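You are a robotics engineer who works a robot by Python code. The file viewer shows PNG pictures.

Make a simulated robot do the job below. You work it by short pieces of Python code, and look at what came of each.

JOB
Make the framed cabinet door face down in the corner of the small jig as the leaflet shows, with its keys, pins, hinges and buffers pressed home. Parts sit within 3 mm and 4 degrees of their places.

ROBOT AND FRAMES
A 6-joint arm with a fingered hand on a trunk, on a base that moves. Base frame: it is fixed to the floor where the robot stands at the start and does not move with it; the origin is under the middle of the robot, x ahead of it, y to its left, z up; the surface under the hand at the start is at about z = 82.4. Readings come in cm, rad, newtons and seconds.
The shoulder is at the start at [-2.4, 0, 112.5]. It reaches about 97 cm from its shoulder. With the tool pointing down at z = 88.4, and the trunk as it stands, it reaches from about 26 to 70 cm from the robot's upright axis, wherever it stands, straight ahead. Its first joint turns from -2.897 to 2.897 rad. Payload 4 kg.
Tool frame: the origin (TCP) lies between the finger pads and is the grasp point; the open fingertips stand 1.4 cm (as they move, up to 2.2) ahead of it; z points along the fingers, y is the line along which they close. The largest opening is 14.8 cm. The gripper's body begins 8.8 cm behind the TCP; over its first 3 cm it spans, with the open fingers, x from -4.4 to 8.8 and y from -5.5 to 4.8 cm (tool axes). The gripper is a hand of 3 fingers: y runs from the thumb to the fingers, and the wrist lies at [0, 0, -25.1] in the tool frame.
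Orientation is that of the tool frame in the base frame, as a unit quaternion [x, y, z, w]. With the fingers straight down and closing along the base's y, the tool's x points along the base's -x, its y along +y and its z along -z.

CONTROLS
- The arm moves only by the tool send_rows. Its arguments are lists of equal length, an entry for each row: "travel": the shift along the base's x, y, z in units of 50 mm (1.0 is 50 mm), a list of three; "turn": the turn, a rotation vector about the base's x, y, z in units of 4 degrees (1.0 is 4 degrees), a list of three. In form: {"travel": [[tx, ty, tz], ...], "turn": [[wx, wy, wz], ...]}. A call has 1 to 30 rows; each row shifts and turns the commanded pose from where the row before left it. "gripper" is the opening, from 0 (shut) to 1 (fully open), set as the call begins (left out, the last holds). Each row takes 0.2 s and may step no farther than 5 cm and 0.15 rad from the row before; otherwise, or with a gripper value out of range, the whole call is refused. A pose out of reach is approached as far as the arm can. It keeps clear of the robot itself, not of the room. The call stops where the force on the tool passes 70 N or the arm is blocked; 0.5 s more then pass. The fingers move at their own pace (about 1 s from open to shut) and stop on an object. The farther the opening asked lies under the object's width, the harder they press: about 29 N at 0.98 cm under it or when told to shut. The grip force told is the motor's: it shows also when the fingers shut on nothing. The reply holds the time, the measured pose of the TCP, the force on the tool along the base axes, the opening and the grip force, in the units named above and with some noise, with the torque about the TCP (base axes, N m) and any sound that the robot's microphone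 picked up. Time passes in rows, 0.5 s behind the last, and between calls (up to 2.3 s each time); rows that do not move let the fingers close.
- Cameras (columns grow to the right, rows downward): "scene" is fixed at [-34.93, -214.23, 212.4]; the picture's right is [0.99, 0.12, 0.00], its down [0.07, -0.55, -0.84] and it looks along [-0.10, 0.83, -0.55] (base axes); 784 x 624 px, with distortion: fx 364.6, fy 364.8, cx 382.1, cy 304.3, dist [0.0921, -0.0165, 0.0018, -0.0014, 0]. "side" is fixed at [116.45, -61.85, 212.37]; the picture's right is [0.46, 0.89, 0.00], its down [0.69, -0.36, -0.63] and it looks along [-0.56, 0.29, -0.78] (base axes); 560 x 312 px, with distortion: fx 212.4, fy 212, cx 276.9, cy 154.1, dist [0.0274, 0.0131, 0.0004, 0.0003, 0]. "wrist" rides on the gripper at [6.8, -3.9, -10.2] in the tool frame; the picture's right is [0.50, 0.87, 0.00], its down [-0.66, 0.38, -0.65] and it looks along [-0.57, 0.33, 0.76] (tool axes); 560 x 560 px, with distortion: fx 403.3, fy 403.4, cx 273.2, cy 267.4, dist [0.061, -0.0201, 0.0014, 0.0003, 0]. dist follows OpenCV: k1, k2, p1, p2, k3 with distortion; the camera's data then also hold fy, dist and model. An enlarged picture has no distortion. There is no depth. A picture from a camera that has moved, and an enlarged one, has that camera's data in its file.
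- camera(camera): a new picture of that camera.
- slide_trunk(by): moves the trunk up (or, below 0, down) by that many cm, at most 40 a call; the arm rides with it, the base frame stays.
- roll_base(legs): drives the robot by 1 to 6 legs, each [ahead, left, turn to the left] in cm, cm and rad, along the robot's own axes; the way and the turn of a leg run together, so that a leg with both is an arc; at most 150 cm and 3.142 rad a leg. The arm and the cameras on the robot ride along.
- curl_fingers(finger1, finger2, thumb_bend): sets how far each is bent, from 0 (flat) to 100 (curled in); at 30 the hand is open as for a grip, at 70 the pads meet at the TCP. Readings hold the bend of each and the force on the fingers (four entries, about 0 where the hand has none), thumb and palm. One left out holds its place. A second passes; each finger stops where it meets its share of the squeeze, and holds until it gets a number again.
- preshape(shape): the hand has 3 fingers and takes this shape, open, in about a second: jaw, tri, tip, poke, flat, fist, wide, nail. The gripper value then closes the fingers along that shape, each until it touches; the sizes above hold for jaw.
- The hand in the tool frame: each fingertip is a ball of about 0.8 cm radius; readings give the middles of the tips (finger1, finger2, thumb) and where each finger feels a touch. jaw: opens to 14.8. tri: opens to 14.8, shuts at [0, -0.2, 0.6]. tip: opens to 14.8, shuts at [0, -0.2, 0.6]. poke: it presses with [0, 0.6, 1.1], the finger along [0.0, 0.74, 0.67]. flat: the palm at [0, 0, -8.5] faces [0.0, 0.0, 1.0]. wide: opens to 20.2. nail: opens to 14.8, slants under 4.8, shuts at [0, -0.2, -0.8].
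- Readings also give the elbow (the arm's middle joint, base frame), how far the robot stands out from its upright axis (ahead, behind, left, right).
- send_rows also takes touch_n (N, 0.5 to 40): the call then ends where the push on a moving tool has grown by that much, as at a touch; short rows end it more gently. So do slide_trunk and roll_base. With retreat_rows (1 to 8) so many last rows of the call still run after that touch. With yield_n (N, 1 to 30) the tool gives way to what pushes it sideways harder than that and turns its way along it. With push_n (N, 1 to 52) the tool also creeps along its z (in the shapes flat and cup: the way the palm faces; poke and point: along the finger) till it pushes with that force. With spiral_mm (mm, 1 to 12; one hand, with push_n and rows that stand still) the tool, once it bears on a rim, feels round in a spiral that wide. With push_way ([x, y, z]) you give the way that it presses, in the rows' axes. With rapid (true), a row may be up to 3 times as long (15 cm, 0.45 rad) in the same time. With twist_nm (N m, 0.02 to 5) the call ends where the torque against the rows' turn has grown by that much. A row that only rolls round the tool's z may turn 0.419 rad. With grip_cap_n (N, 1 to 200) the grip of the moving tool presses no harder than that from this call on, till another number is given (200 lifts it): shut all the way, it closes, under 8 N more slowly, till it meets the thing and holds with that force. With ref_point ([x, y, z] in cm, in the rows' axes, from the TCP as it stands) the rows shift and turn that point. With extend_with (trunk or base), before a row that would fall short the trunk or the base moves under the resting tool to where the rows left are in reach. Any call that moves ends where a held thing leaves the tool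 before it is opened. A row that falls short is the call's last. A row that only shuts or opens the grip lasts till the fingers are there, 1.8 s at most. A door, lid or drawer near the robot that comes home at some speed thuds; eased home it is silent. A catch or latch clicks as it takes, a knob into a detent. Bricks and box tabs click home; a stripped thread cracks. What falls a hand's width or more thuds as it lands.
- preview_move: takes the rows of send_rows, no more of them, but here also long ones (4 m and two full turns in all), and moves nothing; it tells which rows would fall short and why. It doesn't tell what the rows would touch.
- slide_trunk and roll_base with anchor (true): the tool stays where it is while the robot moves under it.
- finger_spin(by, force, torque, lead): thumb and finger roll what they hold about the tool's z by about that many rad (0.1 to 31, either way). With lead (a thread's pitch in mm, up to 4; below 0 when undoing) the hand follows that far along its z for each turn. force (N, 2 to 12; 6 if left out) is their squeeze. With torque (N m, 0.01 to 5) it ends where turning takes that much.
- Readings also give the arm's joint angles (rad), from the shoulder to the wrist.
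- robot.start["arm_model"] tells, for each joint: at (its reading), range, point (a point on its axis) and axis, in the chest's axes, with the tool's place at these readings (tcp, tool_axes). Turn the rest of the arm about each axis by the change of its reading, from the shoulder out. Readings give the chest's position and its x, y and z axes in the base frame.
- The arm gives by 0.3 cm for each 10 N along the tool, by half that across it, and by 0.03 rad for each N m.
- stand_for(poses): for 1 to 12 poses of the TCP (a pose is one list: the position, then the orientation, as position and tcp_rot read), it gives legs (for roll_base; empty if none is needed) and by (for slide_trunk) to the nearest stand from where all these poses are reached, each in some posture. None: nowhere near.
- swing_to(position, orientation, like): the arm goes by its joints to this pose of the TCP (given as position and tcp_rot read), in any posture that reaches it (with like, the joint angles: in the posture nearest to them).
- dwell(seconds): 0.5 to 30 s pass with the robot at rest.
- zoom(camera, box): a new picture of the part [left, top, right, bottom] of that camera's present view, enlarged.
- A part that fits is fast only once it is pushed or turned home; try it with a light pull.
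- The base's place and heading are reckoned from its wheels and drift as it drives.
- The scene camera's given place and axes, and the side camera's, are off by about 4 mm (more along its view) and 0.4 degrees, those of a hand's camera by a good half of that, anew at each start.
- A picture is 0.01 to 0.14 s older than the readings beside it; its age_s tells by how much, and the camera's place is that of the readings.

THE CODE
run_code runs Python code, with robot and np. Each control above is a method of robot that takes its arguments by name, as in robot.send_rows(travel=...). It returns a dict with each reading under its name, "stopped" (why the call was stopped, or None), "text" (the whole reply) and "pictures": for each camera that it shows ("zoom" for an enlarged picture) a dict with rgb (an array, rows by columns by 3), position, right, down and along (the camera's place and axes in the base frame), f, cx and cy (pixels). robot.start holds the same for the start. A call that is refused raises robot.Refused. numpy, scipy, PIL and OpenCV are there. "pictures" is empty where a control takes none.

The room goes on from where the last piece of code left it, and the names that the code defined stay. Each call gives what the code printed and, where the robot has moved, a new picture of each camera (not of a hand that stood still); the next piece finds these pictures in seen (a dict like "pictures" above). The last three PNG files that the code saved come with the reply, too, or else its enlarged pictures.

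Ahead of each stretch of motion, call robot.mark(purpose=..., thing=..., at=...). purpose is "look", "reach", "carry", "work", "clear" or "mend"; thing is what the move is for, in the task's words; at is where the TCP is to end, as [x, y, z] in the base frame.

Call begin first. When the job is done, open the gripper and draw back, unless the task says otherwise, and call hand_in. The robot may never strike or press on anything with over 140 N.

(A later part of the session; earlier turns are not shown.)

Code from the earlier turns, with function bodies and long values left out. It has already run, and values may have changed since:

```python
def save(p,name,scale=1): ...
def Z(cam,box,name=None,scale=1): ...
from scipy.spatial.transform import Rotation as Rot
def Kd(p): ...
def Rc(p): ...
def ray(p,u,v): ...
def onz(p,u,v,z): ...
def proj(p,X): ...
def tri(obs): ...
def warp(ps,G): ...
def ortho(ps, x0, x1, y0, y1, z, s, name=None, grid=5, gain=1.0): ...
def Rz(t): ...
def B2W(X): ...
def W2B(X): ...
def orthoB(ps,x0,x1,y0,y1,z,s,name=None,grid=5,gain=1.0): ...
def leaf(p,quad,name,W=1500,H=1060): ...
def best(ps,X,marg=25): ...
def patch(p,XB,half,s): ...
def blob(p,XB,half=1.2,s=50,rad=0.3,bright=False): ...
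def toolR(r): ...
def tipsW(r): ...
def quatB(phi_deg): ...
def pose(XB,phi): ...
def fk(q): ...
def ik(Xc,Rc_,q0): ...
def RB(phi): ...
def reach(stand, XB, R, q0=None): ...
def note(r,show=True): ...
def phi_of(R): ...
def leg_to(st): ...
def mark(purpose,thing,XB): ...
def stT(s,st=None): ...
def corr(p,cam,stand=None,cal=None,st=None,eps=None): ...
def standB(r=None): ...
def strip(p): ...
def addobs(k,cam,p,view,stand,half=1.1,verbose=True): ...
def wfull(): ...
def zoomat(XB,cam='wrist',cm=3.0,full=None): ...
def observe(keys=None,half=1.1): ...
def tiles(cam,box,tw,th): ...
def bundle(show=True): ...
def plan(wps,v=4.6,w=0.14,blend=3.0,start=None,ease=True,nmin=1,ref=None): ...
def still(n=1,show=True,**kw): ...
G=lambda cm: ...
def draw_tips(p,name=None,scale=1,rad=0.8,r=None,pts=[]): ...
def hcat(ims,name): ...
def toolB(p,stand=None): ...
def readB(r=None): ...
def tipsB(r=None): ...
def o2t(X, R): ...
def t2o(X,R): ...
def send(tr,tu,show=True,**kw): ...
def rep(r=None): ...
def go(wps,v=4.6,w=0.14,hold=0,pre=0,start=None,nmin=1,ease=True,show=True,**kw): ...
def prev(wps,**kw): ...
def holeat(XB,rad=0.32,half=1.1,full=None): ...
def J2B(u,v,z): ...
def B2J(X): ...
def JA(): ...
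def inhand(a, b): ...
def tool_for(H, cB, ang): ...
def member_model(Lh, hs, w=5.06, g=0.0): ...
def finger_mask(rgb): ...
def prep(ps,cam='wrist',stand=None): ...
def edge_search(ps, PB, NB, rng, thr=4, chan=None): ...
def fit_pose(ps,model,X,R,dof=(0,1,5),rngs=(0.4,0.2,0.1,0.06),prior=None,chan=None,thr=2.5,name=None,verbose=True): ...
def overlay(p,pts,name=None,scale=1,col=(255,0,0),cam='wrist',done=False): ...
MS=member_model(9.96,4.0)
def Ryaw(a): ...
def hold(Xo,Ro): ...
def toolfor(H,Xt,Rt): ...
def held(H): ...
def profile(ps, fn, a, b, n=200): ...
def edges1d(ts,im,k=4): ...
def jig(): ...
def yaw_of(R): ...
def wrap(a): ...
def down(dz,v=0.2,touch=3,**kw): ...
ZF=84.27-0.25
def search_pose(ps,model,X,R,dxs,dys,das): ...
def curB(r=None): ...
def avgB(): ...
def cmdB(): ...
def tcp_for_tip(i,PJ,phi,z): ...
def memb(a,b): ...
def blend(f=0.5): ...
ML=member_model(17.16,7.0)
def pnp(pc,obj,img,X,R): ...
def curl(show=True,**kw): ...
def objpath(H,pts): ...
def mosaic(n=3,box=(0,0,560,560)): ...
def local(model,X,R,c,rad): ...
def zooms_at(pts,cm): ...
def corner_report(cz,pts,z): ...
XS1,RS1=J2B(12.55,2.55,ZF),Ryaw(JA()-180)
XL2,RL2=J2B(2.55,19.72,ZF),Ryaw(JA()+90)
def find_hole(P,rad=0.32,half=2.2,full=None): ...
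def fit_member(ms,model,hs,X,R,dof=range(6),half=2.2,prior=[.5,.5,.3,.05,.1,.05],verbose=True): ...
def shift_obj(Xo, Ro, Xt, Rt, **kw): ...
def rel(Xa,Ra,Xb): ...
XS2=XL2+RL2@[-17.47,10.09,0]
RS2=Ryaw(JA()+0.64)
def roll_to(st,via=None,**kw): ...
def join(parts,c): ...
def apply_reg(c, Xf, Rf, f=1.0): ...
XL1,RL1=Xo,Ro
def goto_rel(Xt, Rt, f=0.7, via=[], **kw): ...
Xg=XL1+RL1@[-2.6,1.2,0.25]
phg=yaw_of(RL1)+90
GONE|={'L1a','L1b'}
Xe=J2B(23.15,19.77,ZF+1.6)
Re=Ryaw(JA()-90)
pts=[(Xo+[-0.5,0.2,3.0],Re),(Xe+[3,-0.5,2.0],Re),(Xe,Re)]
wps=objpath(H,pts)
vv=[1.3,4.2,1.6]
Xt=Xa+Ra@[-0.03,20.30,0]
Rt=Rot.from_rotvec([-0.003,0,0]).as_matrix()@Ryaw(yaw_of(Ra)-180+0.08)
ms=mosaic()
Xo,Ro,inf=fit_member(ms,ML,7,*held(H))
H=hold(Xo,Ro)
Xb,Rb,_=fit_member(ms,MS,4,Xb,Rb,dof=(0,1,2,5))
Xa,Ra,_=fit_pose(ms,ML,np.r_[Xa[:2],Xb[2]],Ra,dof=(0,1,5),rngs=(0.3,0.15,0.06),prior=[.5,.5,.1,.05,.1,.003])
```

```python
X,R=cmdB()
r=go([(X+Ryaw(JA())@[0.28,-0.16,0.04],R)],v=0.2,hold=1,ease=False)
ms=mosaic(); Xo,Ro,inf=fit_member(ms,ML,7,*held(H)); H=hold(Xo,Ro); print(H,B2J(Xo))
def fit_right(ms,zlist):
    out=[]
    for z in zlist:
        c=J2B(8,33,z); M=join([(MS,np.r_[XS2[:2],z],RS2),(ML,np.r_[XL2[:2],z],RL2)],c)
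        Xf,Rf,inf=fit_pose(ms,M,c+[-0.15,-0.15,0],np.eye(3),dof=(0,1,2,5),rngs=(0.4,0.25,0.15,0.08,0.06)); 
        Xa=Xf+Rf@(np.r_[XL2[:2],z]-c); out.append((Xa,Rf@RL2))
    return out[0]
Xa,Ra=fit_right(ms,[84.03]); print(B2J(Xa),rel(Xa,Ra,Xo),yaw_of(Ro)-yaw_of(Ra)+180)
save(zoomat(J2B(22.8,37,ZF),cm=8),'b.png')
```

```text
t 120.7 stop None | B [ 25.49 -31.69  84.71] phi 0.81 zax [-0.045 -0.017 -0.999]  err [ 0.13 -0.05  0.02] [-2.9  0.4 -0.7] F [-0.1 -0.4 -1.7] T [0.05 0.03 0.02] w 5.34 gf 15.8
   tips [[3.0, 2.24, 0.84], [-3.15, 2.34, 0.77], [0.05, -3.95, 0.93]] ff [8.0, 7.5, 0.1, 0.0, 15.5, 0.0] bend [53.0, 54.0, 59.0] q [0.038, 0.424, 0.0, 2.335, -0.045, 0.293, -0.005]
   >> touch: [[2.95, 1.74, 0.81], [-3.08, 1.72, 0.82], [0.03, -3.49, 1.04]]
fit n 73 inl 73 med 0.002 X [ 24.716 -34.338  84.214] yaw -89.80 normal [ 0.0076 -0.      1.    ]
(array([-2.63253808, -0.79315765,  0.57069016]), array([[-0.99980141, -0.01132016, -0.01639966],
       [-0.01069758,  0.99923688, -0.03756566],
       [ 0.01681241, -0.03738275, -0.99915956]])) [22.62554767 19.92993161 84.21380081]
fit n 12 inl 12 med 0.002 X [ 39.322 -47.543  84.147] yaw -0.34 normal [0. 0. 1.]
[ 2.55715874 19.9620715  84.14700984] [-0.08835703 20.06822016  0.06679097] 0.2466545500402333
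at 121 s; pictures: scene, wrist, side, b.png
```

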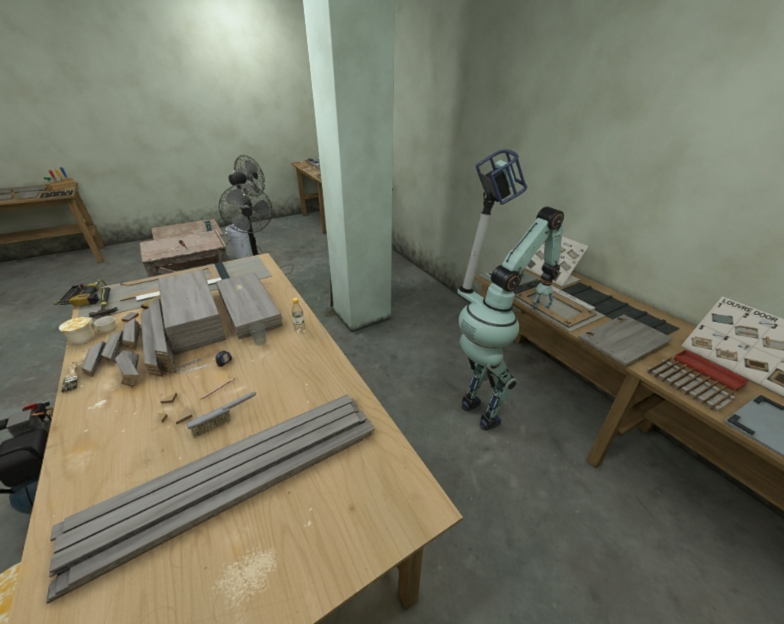

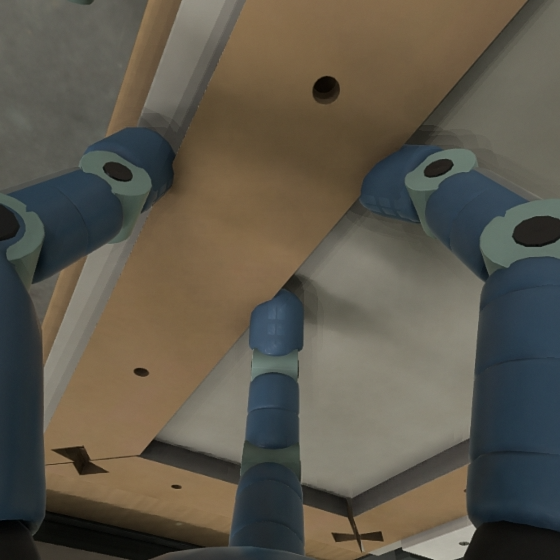

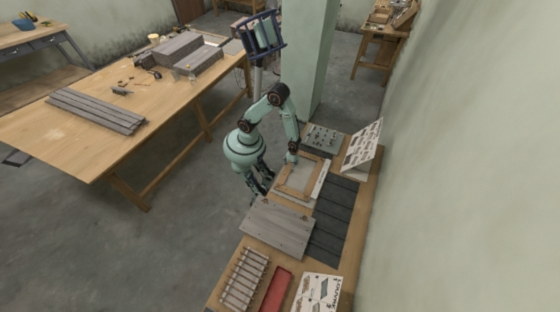

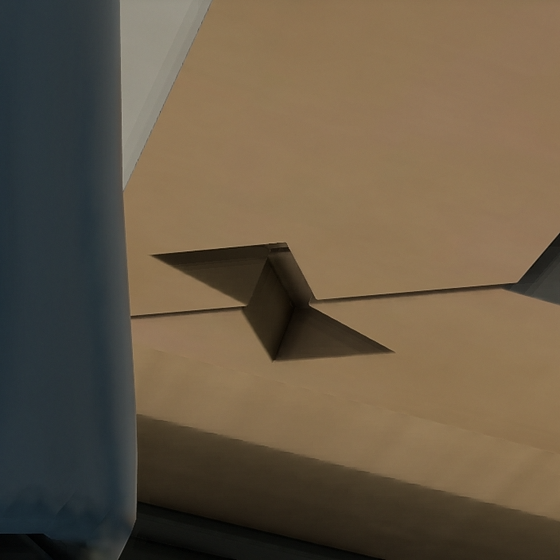

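```python
X,R=cmdB()
mark('clear','second long frame stile',X+[2,-4,6])
r=go([(X+[0,0,2.5],R),(J2B(19,22,90.5),12)],v=[1.0,2.5],gripper=G(11.4),pre=2)
ms=mosaic(4)
XL1,RL1=J2B(22.62,19.8,ZF),Ryaw(JA()-90)
Xo,Ro,inf=fit_member(ms,ML,7,XL1+[0,-0.15,0.05],RL1,dof=(0,1,2,5))
Xb,Rb,_=fit_member(ms,MS,4,np.r_[XS2[:2],Xo[2]],RS2,dof=(0,1,5))
Xa,Ra,_=fit_member(ms,ML,7,np.r_[XL2[:2],Xo[2]],RL2,dof=(0,1,5))
print(B2J(Xa),'rail',rel(Xa,Ra,Xb),yaw_of(Rb)-yaw_of(Ra)+90,'near',rel(Xa,Ra,Xo),yaw_of(Ro)-yaw_of(Ra)+180)
_=overlay(wfull(),np.r_[Xo+ML[0]@Ro.T,Xa+ML[0]@Ra.T,Xb+MS[0]@Rb.T],'a.png',1.5)
sd=prep([zoomat(J2B(u,v,ZF),cam='side',cm=10) for u,v in ((12,8),(12,30),(22,4),(22,36))],'side')
_=orthoB(sd,18,52,-58,-10,ZF,28,'b.png',grid=0,gain=1.3)
```

```text
t 124.2 stop None | B [ 28.25 -36.35  90.57] phi 12.11 zax [ 0.005 -0.001 -1.   ]  err [-0.1   0.04  0.07] [-1.  -5.   1.9] F [-1.4  1.2  0.3] T [ 0.   -0.03 -0.01] w 11.51 gf 0.0
   tips [[5.72, 3.28, 0.57], [-5.58, 3.18, 0.62], [0.01, -6.48, 0.56]] ff [0.0, 0.0, 0.1, 0.0, 0.0, 0.0] bend [39.0, 39.0, 39.0] q [0.175, 0.295, 0.0, 2.267, 0.052, 0.445, -0.429]
fit n 73 inl 73 med 0.003 X [ 24.615 -34.241  84.116] yaw -89.56 normal [0. 0. 1.]
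fit n 39 inl 39 med 0.002 X [ 34.578 -51.871  84.116] yaw 0.81 normal [0. 0. 1.]
fit n 27 inl 27 med 0.002 X [ 44.806 -34.383  84.116] yaw 90.01 normal [0. 0. 1.]
[ 2.53608523 20.07744601 84.11598986] rail [-17.48654499  10.23081864   0.        ] 0.8035858109502669 near [ 0.14555762 20.19041299  0.        ] 0.43440547511096383
at 124 s; pictures: scene, wrist, side, a.png, b.png
```

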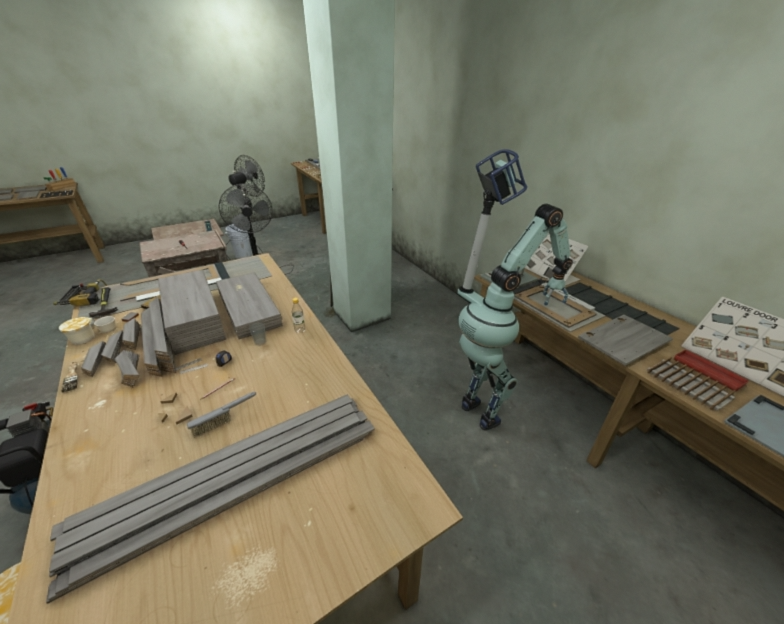

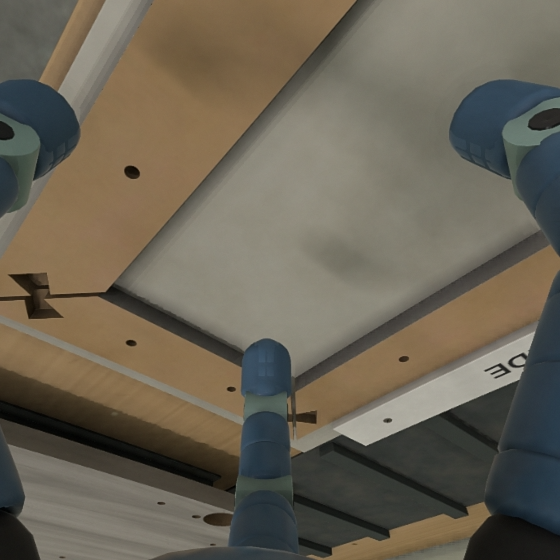

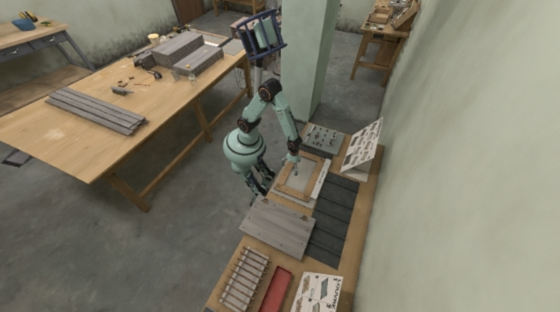

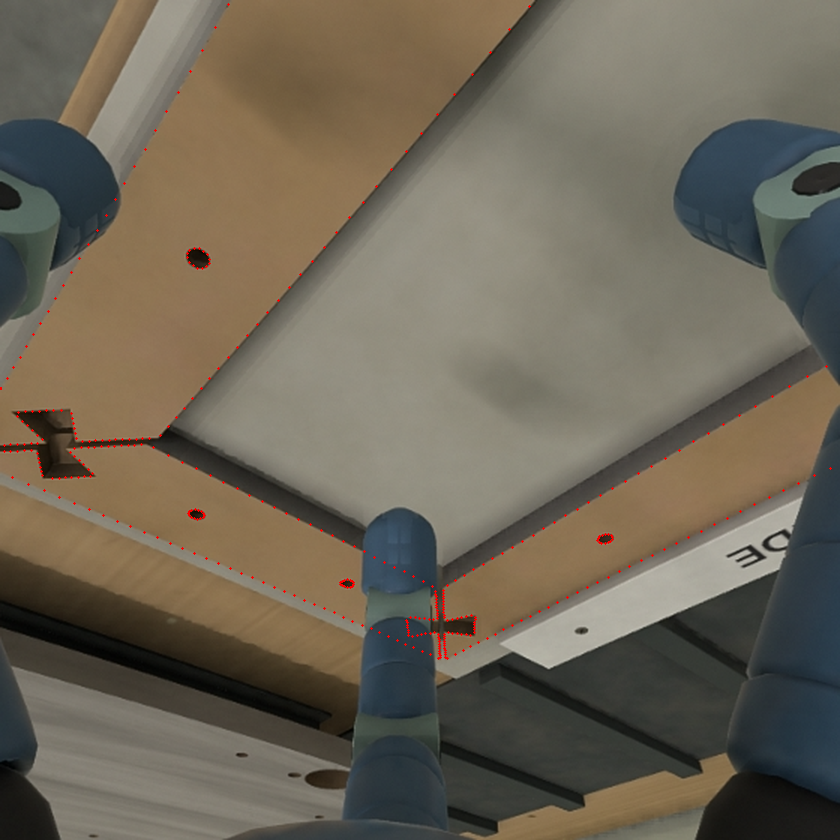

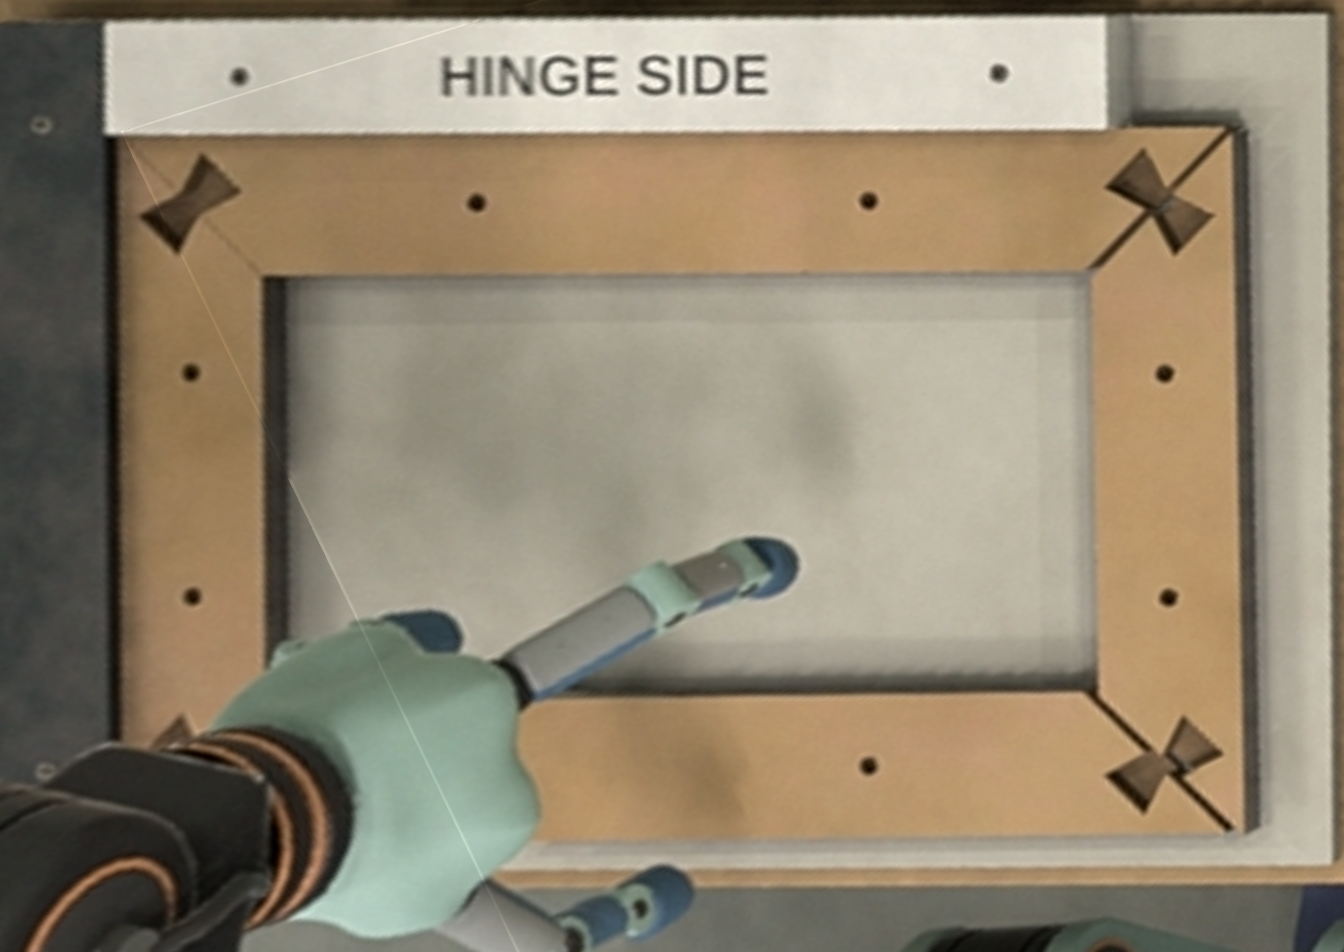

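```python
NOM={'Ha':(2.55,12.8),'Hb':(2.55,26.8),'Na':(22.65,12.8),'Nb':(22.65,26.8),'La':(8.6,2.55),'Lb':(16.6,2.55),'Ra':(8.6,37.05),'Rb':(16.6,37.05)}
def side_holes(keys=None,z=None,n=2,cam='side',half=0.9):
    out={}; full=robot.camera(camera=cam)['pictures'][cam]
    for k in (keys or NOM):
        P=J2B(*NOM[k],z or ZF+0.05); v=[]
        for i in range(n):
            p=zoomat(P+[0.7*i,0.45*i,0],cam=cam,cm=3,full=full)
            if p is None: continue
            b=blob(corr(p,cam),P,half=half,rad=0.32)
            if b is not None and b[2]>15 and abs(b[1]-0.62)<0.1: v.append(B2J(b[0])[:2])
        if v: out[k]=np.mean(v,0)
    return out
def frame_report(h):
    ks=[k for k in ('Ha','Hb','La','Lb') if k in h]
    A=np.array([h[k] for k in ks]); Bn=np.array([NOM[k] for k in ks])
    # reference: the hinge stile gives u and yaw, the left rail gives v
    a=np.arctan2(h['Hb'][0]-h['Ha'][0],h['Hb'][1]-h['Ha'][1]) if 'Ha' in h and 'Hb' in h else 0
    if 'La' in h and 'Lb' in h: a=(2*a+np.arctan2(h['La'][1]-h['Lb'][1],h['Lb'][0]-h['La'][0]))/3
    Rr=np.array([[np.cos(a),-np.sin(a)],[np.sin(a),np.cos(a)]]); g={k:Rr@v for k,v in h.items()}
    du=np.mean([g[k][0]-NOM[k][0] for k in ('Ha','Hb') if k in g]); dv=np.mean([g[k][1]-NOM[k][1] for k in ('La','Lb') if k in g])
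    print('yaw %.2f'%np.degrees(a),'off %.2f %.2f'%(du,dv),{k:(g[k]-[du,dv]-NOM[k]).round(2).tolist() for k in g})
h=side_holes(); frame_report(h)
```

```text
yaw -0.06 off 0.02 -0.04 {'Ha': [-0.01, -0.01], 'Hb': [0.01, -0.01], 'Nb': [0.08, -0.12], 'La': [-0.05, -0.01], 'Lb': [-0.07, 0.01], 'Ra': [0.19, 0.26], 'Rb': [0.19, 0.35]}
at 124 s; pictures: 971_zoom.png, 972_zoom.png, 973_zoom.png
```

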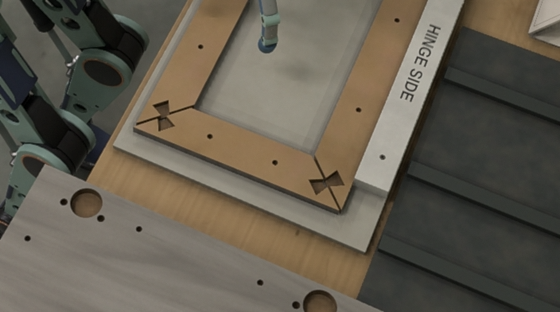

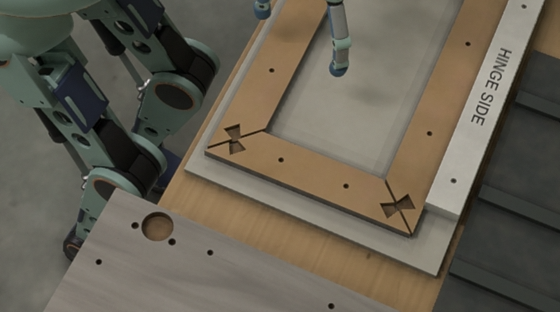

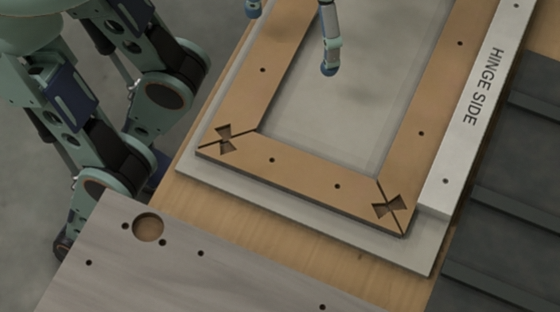

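```python
XS2=J2B(12.6+0.19,37.05+0.3,ZF+0.05)+(Xa-J2B(2.55,19.8,0))*[1,1,0]; print(B2J(XS2))
Xg=XS2+Ryaw(JA()+0.65)@[0,1.1,0]; Xg[2]=ZF+0.45; phg=90+JA()+0.65
mark('work','second short frame rail',Xg)
r=go([(Xg+[-0.5,0.5,3.0],phg),(Xg+[0,0,1.9],phg)],v=[4,1.5],w=0.145,gripper=G(8.4))
ms=mosaic(); Xb,Rb,_=fit_member(ms,MS,4,XS2,RS2,dof=(0,1,2,5))
Xg=Xb+Rb@[0,1.1,0.42]; phg=yaw_of(Rb)+90
r=goto_rel(Xg,phg,v=0.6,touch_n=4)
r=still(2,gripper=G(6.6))
ms=mosaic(); Xb,Rb,_=fit_member(ms,MS,4,Xb,Rb,dof=(0,1,2,5))
Xa,Ra,_=fit_member(ms,ML,7,np.r_[XL2[:2],Xb[2]]+[0,-0.2,0],RL2,dof=(0,1,5)); print(rel(Xa,Ra,Xb),yaw_of(Rb)-yaw_of(Ra)+90)
h=side_holes(n=1); frame_report(h)
_=overlay(wfull(),np.r_[Xa+ML[0]@Ra.T,Xb+MS[0]@Rb.T],'a.png',1.5)
```

```text
[12.77608523 37.62744601 84.07      ]
t 127.0 stop None | B [ 34.45 -50.77  86.28] phi 91.01 zax [ 0.002  0.002 -1.   ]  err [-0.19  0.12 -0.09] [ 2.4 -2.2  1.2] F [-0.3 -0.6 -0.1] T [ 0.01 -0.02 -0.01] w 8.26 gf 0.0
   tips [[4.29, 2.54, 0.58], [-4.31, 2.43, 0.59], [0.0, -5.1, 0.59]] ff [0.0, 0.0, 0.1, 0.0, 0.0, 0.0] bend [48.0, 48.0, 48.0] q [0.456, 0.571, 0.0, 1.908, 0.119, 0.546, -2.138]
fit n 75 inl 75 med 0.001 X [ 34.605 -51.741  84.038] yaw 0.97 normal [0. 0. 1.]
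t 128.5 stop None | B [ 34.69 -50.81  84.55] phi 90.80 zax [ 0.004  0.002 -1.   ]  err [-0.03 -0.09  0.03] [ 3.3 -5.2 -2.6] F [ 0.4  0.6 -0.2] T [ 0.    0.02 -0.02] w 8.26 gf 0.1
   tips [[4.29, 2.54, 0.58], [-4.31, 2.43, 0.59], [0.0, -5.1, 0.59]] ff [0.0, 0.0, 0.0, 0.0, 0.0, 0.1] bend [48.0, 48.0, 48.0] q [0.45, 0.611, 0.0, 1.902, 0.124, 0.51, -2.138]
t 130.0 stop None | B [ 34.7  -50.74  84.78] phi 90.92 zax [ 0.006  0.003 -1.   ]  err [-0.02 -0.02  0.26] [ 4.2 -6.7 -0.4] F [-0.  -0.2  4.4] T [0.09 0.01 0.02] w 5.99 gf 2.2
   tips [[2.55, 1.93, 0.41], [-2.42, 2.03, 0.34], [-0.03, -4.2, 0.6]] ff [3.4, 3.7, 0.1, 0.1, 5.5, 0.0] bend [58.0, 58.0, 52.0] q [0.452, 0.607, 0.0, 1.902, 0.129, 0.515, -2.143]
   >> mean force: [-0.19, -0.17, 1.85]
   >> touch: [[2.54, 1.58, 0.63], [-2.4, 1.52, 0.76], [-0.01, -3.59, 0.68]]
fit n 50 inl 50 med 0.003 X [ 34.736 -51.733  84.183] yaw 0.81 normal [0. 0. 1.]
fit n 19 inl 19 med 0.001 X [ 44.766 -34.273  84.183] yaw 90.30 normal [0. 0. 1.]
[-17.40629554  10.12201342   0.        ] 0.5038677262150344
yaw -0.04 off 0.02 -0.03 {'Ha': [-0.0, -0.0], 'Hb': [0.0, -0.01], 'Nb': [0.09, -0.12], 'La': [-0.05, -0.0], 'Lb': [-0.07, 0.0], 'Ra': [0.19, 0.13], 'Rb': [0.2, 0.23]}
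at 130 s; pictures: scene, wrist, side, a.png
```

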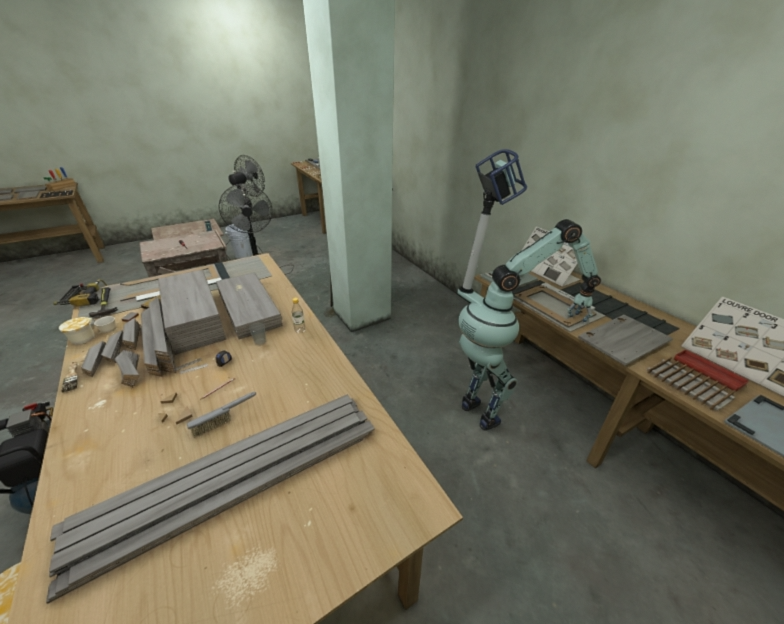

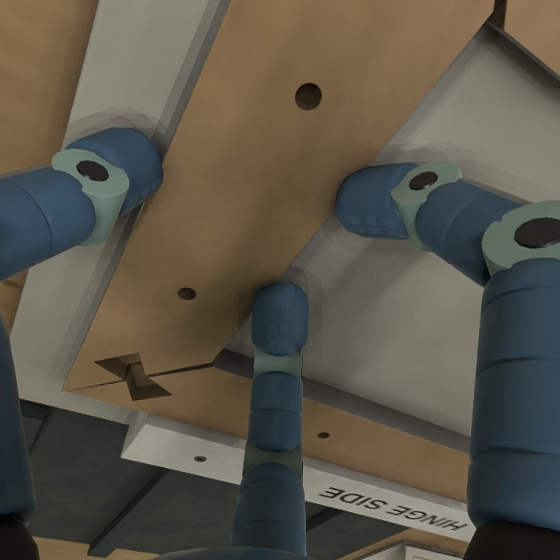

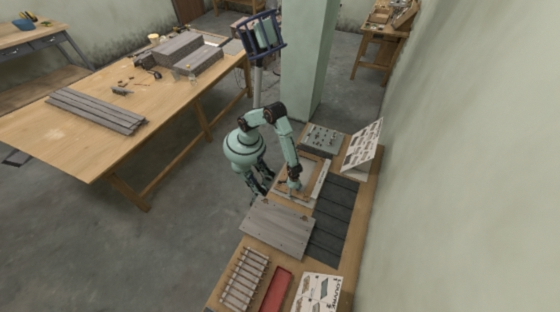

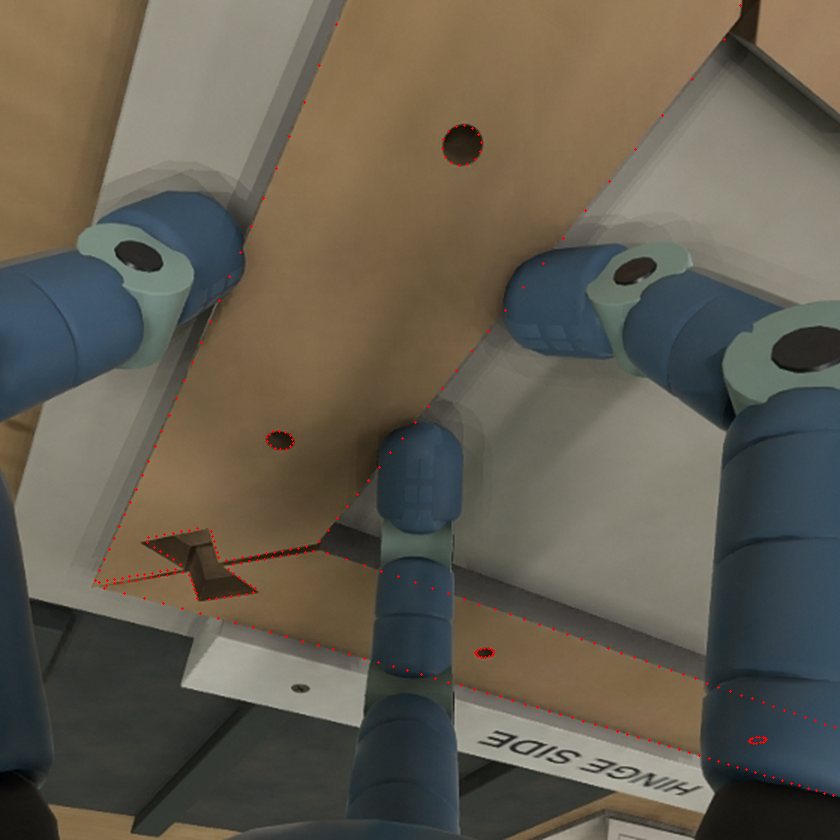

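```python
def slideJ(du,dv,dyaw,cJ,dz=0,**kw):
    X,R=cmdB(); c=J2B(cJ[0],cJ[1],X[2]); D=Ryaw(dyaw)
    return go([(c+D@(X-c)+Ryaw(JA())@[-du,-dv,dz],D@R)],**kw)
r=slideJ(-0.2,-0.19,-0.65,(12.7,37.4),dz=0.1,v=0.15,ease=False,hold=1)
h=side_holes(n=1); frame_report(h)
ms=mosaic(); Xb,Rb,_=fit_member(ms,MS,4,Xb,Rb)
Xa,Ra,_=fit_member(ms,ML,7,Xa,Ra,dof=(0,1,2,5)); print(rel(Xa,Ra,Xb),yaw_of(Rb)-yaw_of(Ra)+90)
save(zoomat(J2B(2.5,37,ZF),cm=8),'b.png')
```

```text
t 131.3 stop None | B [ 34.94 -50.5   84.49] phi 90.40 zax [ 0.001  0.003 -1.   ]  err [ 0.01  0.03 -0.13] [ 3.7 -2.4  1.8] F [-0.4  0.2  0. ] T [-0.01  0.02  0.01] w 6.54 gf 1.7
   tips [[3.34, 2.08, 0.64], [-3.31, 2.22, 0.56], [-0.03, -4.2, 0.6]] ff [1.3, 1.4, 0.0, 0.0, 3.0, 0.1] bend [53.0, 53.0, 52.0] q [0.445, 0.611, 0.0, 1.899, 0.124, 0.515, -2.124]
   >> touch: [[3.3, 1.52, 0.62], [-3.28, 1.48, 0.54], [0.0, -3.54, 0.59]]
yaw -0.05 off 0.02 -0.04 {'Ha': [-0.0, -0.0], 'Hb': [0.0, -0.01], 'Nb': [0.09, -0.12], 'La': [-0.05, -0.0], 'Lb': [-0.07, 0.0], 'Ra': [-0.03, 0.0], 'Rb': [-0.03, 0.06]}
fit n 74 inl 73 med 0.002 X [ 34.936 -51.495  83.979] yaw 0.47 normal [ 3.0e-04 -1.7e-03  1.0e+00]
fit n 46 inl 46 med 0.002 X [ 44.691 -34.307  84.072] yaw 90.29 normal [0. 0. 1.]
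[-17.13826584   9.84262569  -0.09241105] 0.17974926271313052
at 131 s; pictures: scene, wrist, side, b.png
```

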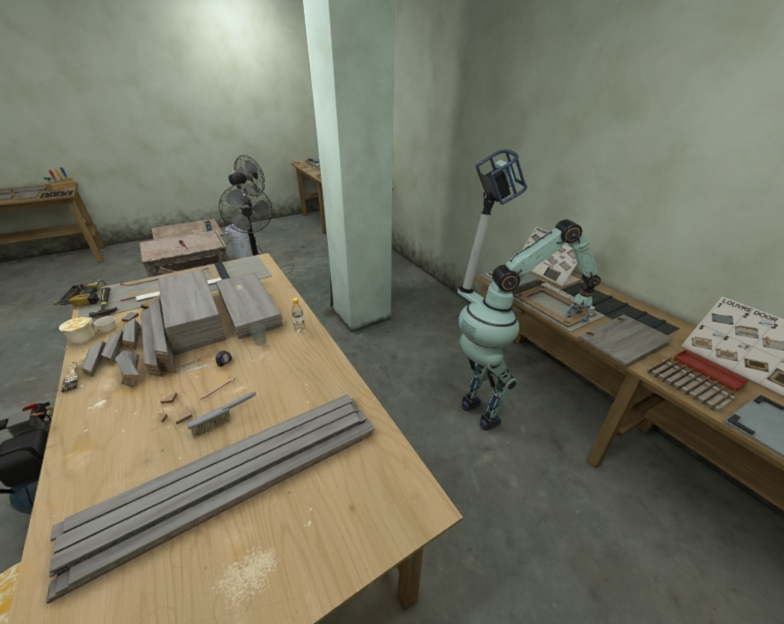

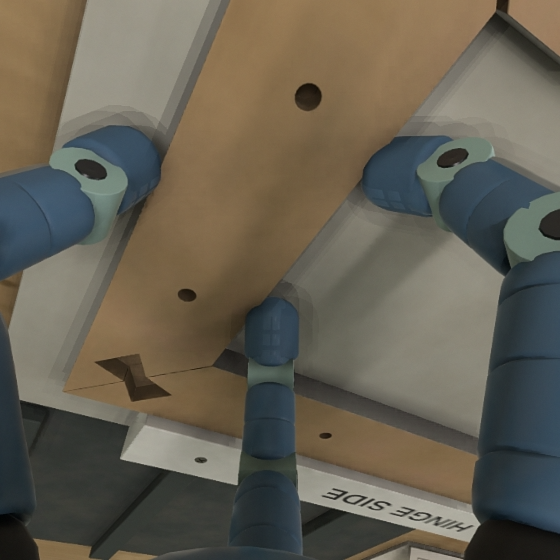

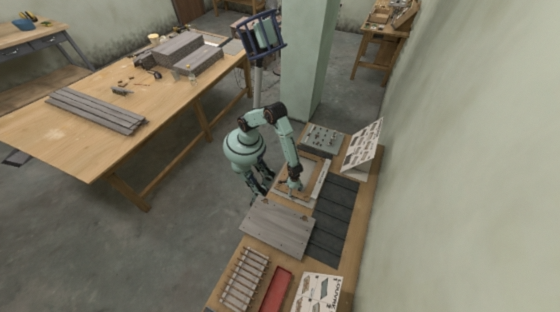

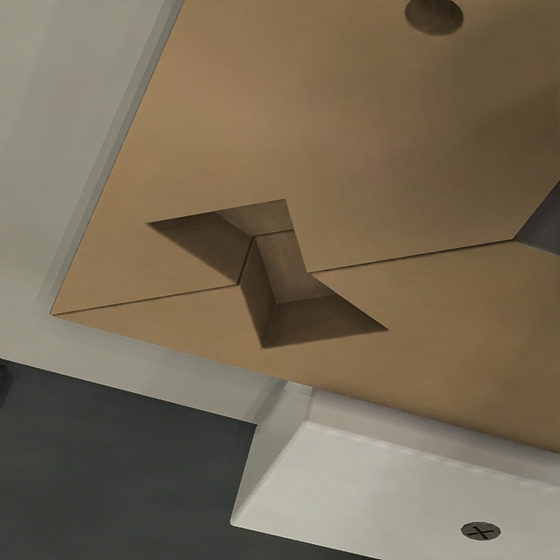

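```python
X,R=cmdB()
mark('clear','second short frame rail',X+[0,0,2.6])
r=go([(X+[0,0,2.6],R)],v=1.0,gripper=G(8.4),pre=2)
h=side_holes(n=2); frame_report(h)
sd=prep([zoomat(J2B(u,v,ZF),cam='side',cm=10) for u,v in ((12,8),(12,30),(22,36),(22,4))],'side')
_=orthoB(sd,18,52,-58,-10,ZF,28,'b.png',grid=0,gain=1.3)
```

```text
t 133.6 stop None | B [ 34.85 -50.55  87.37] phi 90.33 zax [ 0.002  0.002 -1.   ]  err [-0.08 -0.02  0.16] [ 3.4 -3.2  0.7] F [ 0.6  0.1 -0.2] T [-0.02  0.01 -0.01] w 8.42 gf 0.0
   tips [[4.31, 2.53, 0.66], [-4.33, 2.56, 0.63], [-0.04, -4.97, 0.56]] ff [0.0, 0.0, 0.1, 0.0, 0.1, 0.1] bend [48.0, 48.0, 48.0] q [0.449, 0.55, 0.0, 1.906, 0.113, 0.567, -2.114]
yaw -0.05 off 0.02 -0.03 {'Ha': [-0.0, -0.0], 'Hb': [0.0, -0.0], 'Nb': [0.08, -0.12], 'La': [-0.05, -0.0], 'Lb': [-0.07, 0.0], 'Ra': [-0.03, 0.02], 'Rb': [-0.03, 0.05]}
at 134 s; pictures: scene, wrist, side, b.png
```

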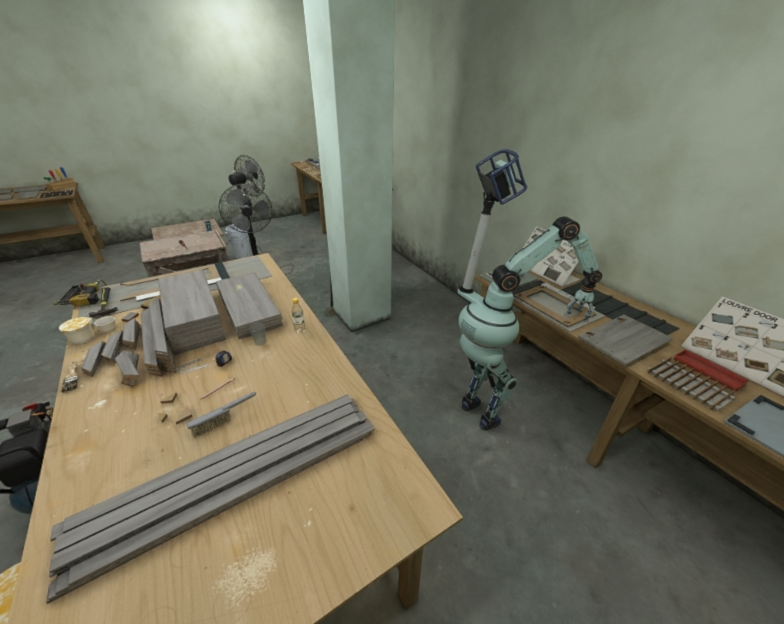

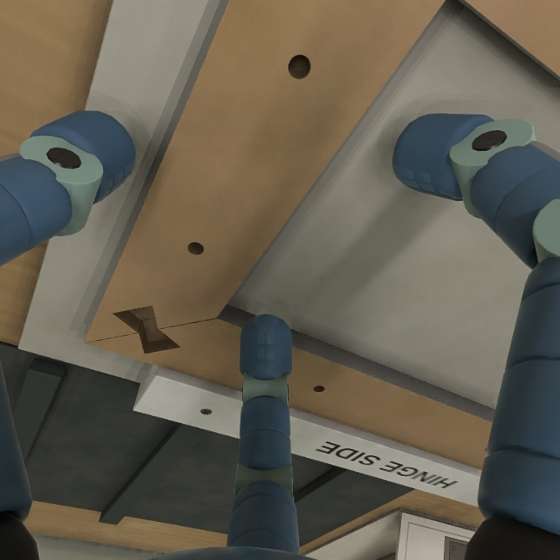

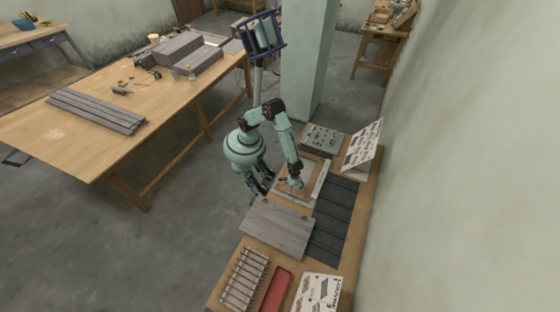

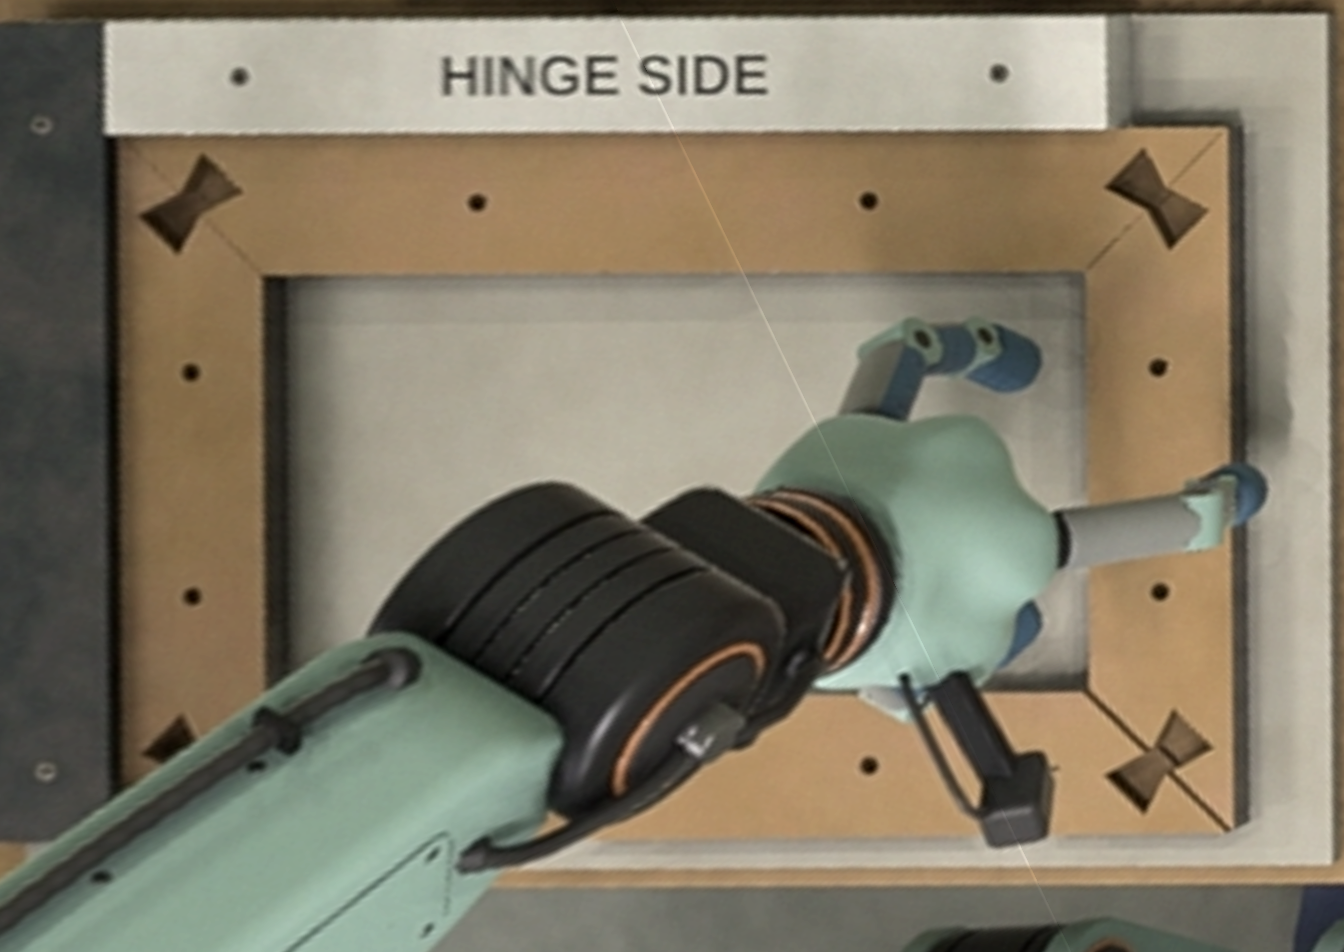

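```python
XL1=J2B(22.75,19.68,ZF)+[0.05,-0.2,0]
Xg=XL1+Ryaw(JA())@[1.1,0,0.45]; phg=120+JA()
mark('work','second long frame stile',Xg)
r=go([(Xg+[1,-3,2.9],phg-3),(Xg+[0,0,2.0],phg)],v=[4,1.5],w=0.145)
ms=mosaic(4); Xo,Ro,_=fit_member(ms,ML,7,XL1,RL1,dof=(0,1,2,5))
Xb,Rb,_=fit_member(ms,MS,4,np.r_[XS1[:2],Xo[2]],RS1,dof=(0,1,5))
Xa,Ra,_=fit_member(ms,ML,7,np.r_[XL2[:2],Xo[2]],RL2,dof=(0,1,5))
print('L',B2J(Xb),yaw_of(Rb)-JA()+180,'N',B2J(Xo),yaw_of(Ro)-JA()+90,'H',B2J(Xa),yaw_of(Ra)-JA()-90)
print('left end of N rel L (nominal 10.05,0):',rel(Xb,Rb,Xo+Ro@[-17.25,0,0]))
h=side_holes(n=1); frame_report(h)
_=overlay(wfull(),np.r_[Xo+ML[0]@Ro.T,Xa+ML[0]@Ra.T,Xb+MS[0]@Rb.T],'a.png',1.5)
save(zoomat(J2B(22.6,2.5,ZF),cm=8),'b.png')
```

```text
t 135.6 stop None | B [ 25.61 -34.13  86.43] phi 120.39 zax [-0.003 -0.001 -1.   ]  err [-0.13  0.15 -0.04] [-1.   2.9  1.7] F [ 0.3  0.5 -1.2] T [0. 0. 0.] w 8.42 gf 0.1
   tips [[4.31, 2.53, 0.66], [-4.33, 2.43, 0.56], [-0.04, -4.97, 0.56]] ff [0.0, 0.1, 0.0, 0.1, 0.0, 0.1] bend [47.0, 48.0, 48.0] q [0.122, 0.363, 0.0, 2.36, 0.054, 0.29, -2.272]
fit n 89 inl 82 med 0.002 X [ 24.514 -34.21   84.059] yaw -89.32 normal [0. 0. 1.]
fit n 45 inl 45 med 0.002 X [ 34.52  -17.117  84.059] yaw -179.66 normal [0. 0. 1.]
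fit n 39 inl 39 med 0.002 X [ 44.568 -34.202  84.059] yaw 90.25 normal [0. 0. 1.]
L [12.73400354  2.75903881 84.05940058] 0.04457660494523452 N [22.82645918 19.80041283 84.05940058] 0.38797626388370077 H [ 2.77342058 19.89559133 84.05940058] -0.04460719105151156
left end of N rel L (nominal 10.05,0): [10.2090974  -0.21617333  0.        ]
yaw -0.03 off 0.02 -0.03 {'Ha': [-0.0, -0.01], 'Hb': [0.0, -0.01], 'Nb': [0.08, -0.12], 'La': [-0.05, -0.0], 'Lb': [-0.06, 0.0], 'Ra': [-0.04, 0.02], 'Rb': [-0.04, 0.06]}
at 136 s; pictures: scene, wrist, side, a.png, b.png
```

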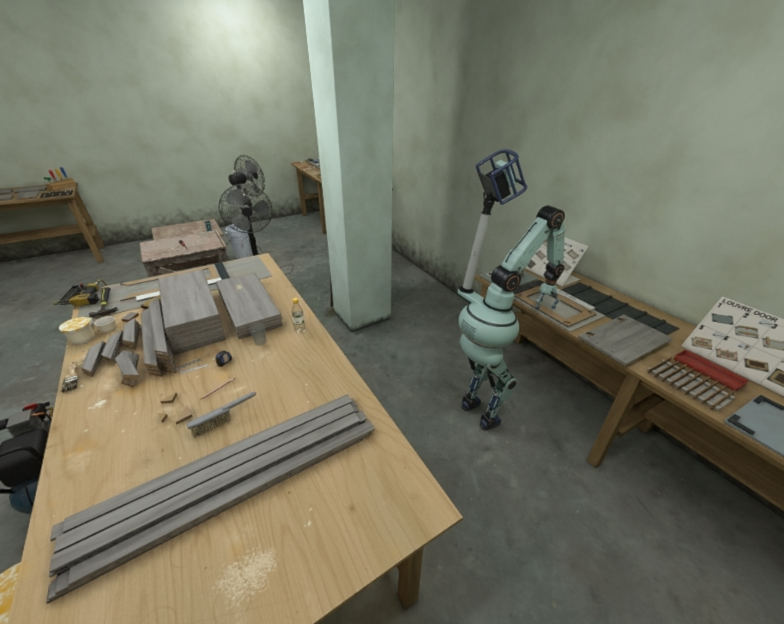

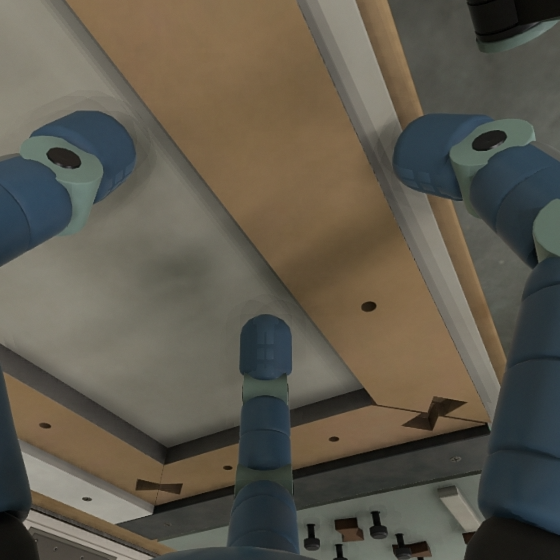

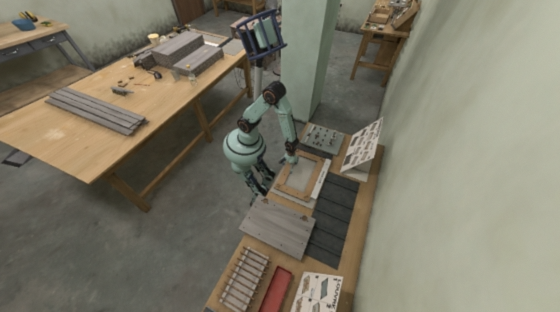

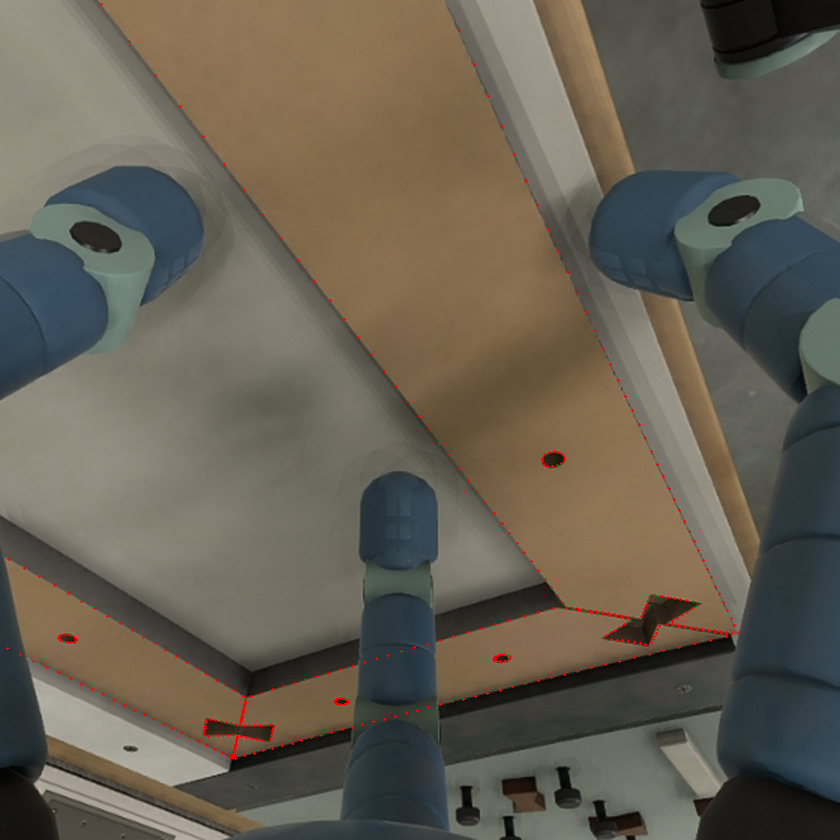

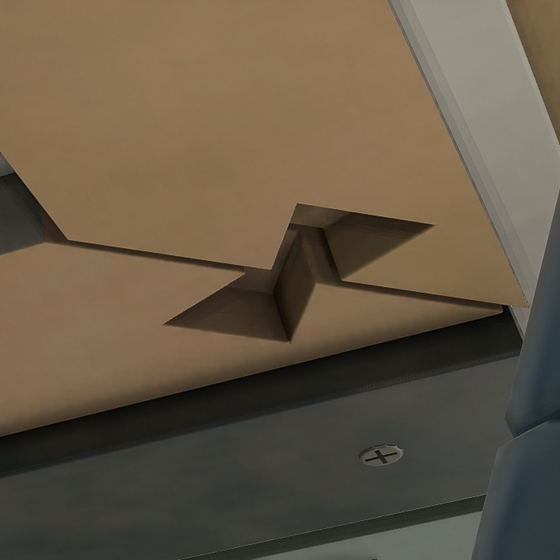

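```python
Xg=Xo+Ro@[0,1.1,0.36]; phg=yaw_of(Ro)+90+120
r=goto_rel(Xg,phg,v=0.6,touch_n=4)
r=still(3,gripper=G(6.75))
def n_state():
    global Xo,Ro,Xb,Rb,ms
    ms=mosaic(3); Xo,Ro,_=fit_member(ms,ML,7,Xo,Ro,dof=(0,1,2,5),verbose=False)
    c=Xo+Ro@[-17.25,0,0]
    cz=zooms_at([J2B(22.6,3,ZF),J2B(17,3,ZF),J2B(22.6,8,ZF)],8)
    X1,R1,_=fit_pose(cz,local(ML,Xo,Ro,c,7),Xo,Ro,dof=(0,1),rngs=(0.15,0.08,0.05),verbose=False)
    Xb,Rb,_=fit_member(ms,MS,4,np.r_[Xb[:2],Xo[2]],Rb,dof=(0,1,5),verbose=False)
    X2,R2,_=fit_pose(cz,local(MS,Xb,Rb,c,8),Xb,Rb,dof=(0,1),rngs=(0.15,0.08,0.05),verbose=False)
    print('z',Xo[2].round(2),'left end of N rel L:',(rel(X2,R2,X1+R1@[-17.25,0,0])-[10.05,0,0]).round(3),'yaw N-L',round(wrap(yaw_of(Ro)-yaw_of(Rb)-90),2))
    h=side_holes(n=1); frame_report(h); save(cz[0],'b.png')
n_state()
```

```text
t 137.1 stop None | B [ 25.77 -34.35  84.52] phi 120.34 zax [-0.003 -0.    -1.   ]  err [ 0.06 -0.05  0.07] [-0.5  4.1 -5.3] F [-1.   0.1  0.9] T [-0.   -0.04 -0.01] w 8.42 gf 0.1
   tips [[4.31, 2.53, 0.66], [-4.33, 2.43, 0.56], [-0.04, -4.97, 0.56]] ff [0.1, 0.0, 0.1, 0.0, 0.1, 0.0] bend [47.0, 48.0, 48.0] q [0.127, 0.426, 0.0, 2.351, 0.073, 0.236, -2.295]
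t 138.8 stop None | B [ 25.78 -34.24  84.48] phi 120.44 zax [ 0.001  0.009 -1.   ]  err [0.07 0.06 0.04] [ 8.4  0.6 -3.5] F [-0.7  0.  -0.1] T [ 0.04 -0.   -0.02] w 6.97 gf 5.7
   tips [[3.74, 2.14, 0.62], [-3.6, 2.0, 0.47], [0.01, -4.18, 0.44]] ff [1.1, 0.2, 0.1, 0.0, 0.2, 0.0] bend [50.0, 52.0, 51.0] q [0.133, 0.426, 0.0, 2.354, 0.113, 0.232, -2.342]
   >> mean force: [-0.24, -0.26, 0.21]
   >> touch: [[3.22, 1.91, 0.62], -, -]
z 84.15 left end of N rel L: [ 0.13  -0.207  0.   ] yaw N-L -0.01
yaw -0.04 off 0.02 -0.03 {'Ha': [-0.0, -0.0], 'Hb': [0.0, -0.01], 'Nb': [0.13, -0.15], 'La': [-0.05, -0.0], 'Lb': [-0.07, 0.0], 'Ra': [-0.03, 0.02], 'Rb': [-0.03, 0.06]}
at 139 s; pictures: scene, wrist, side, b.png
```

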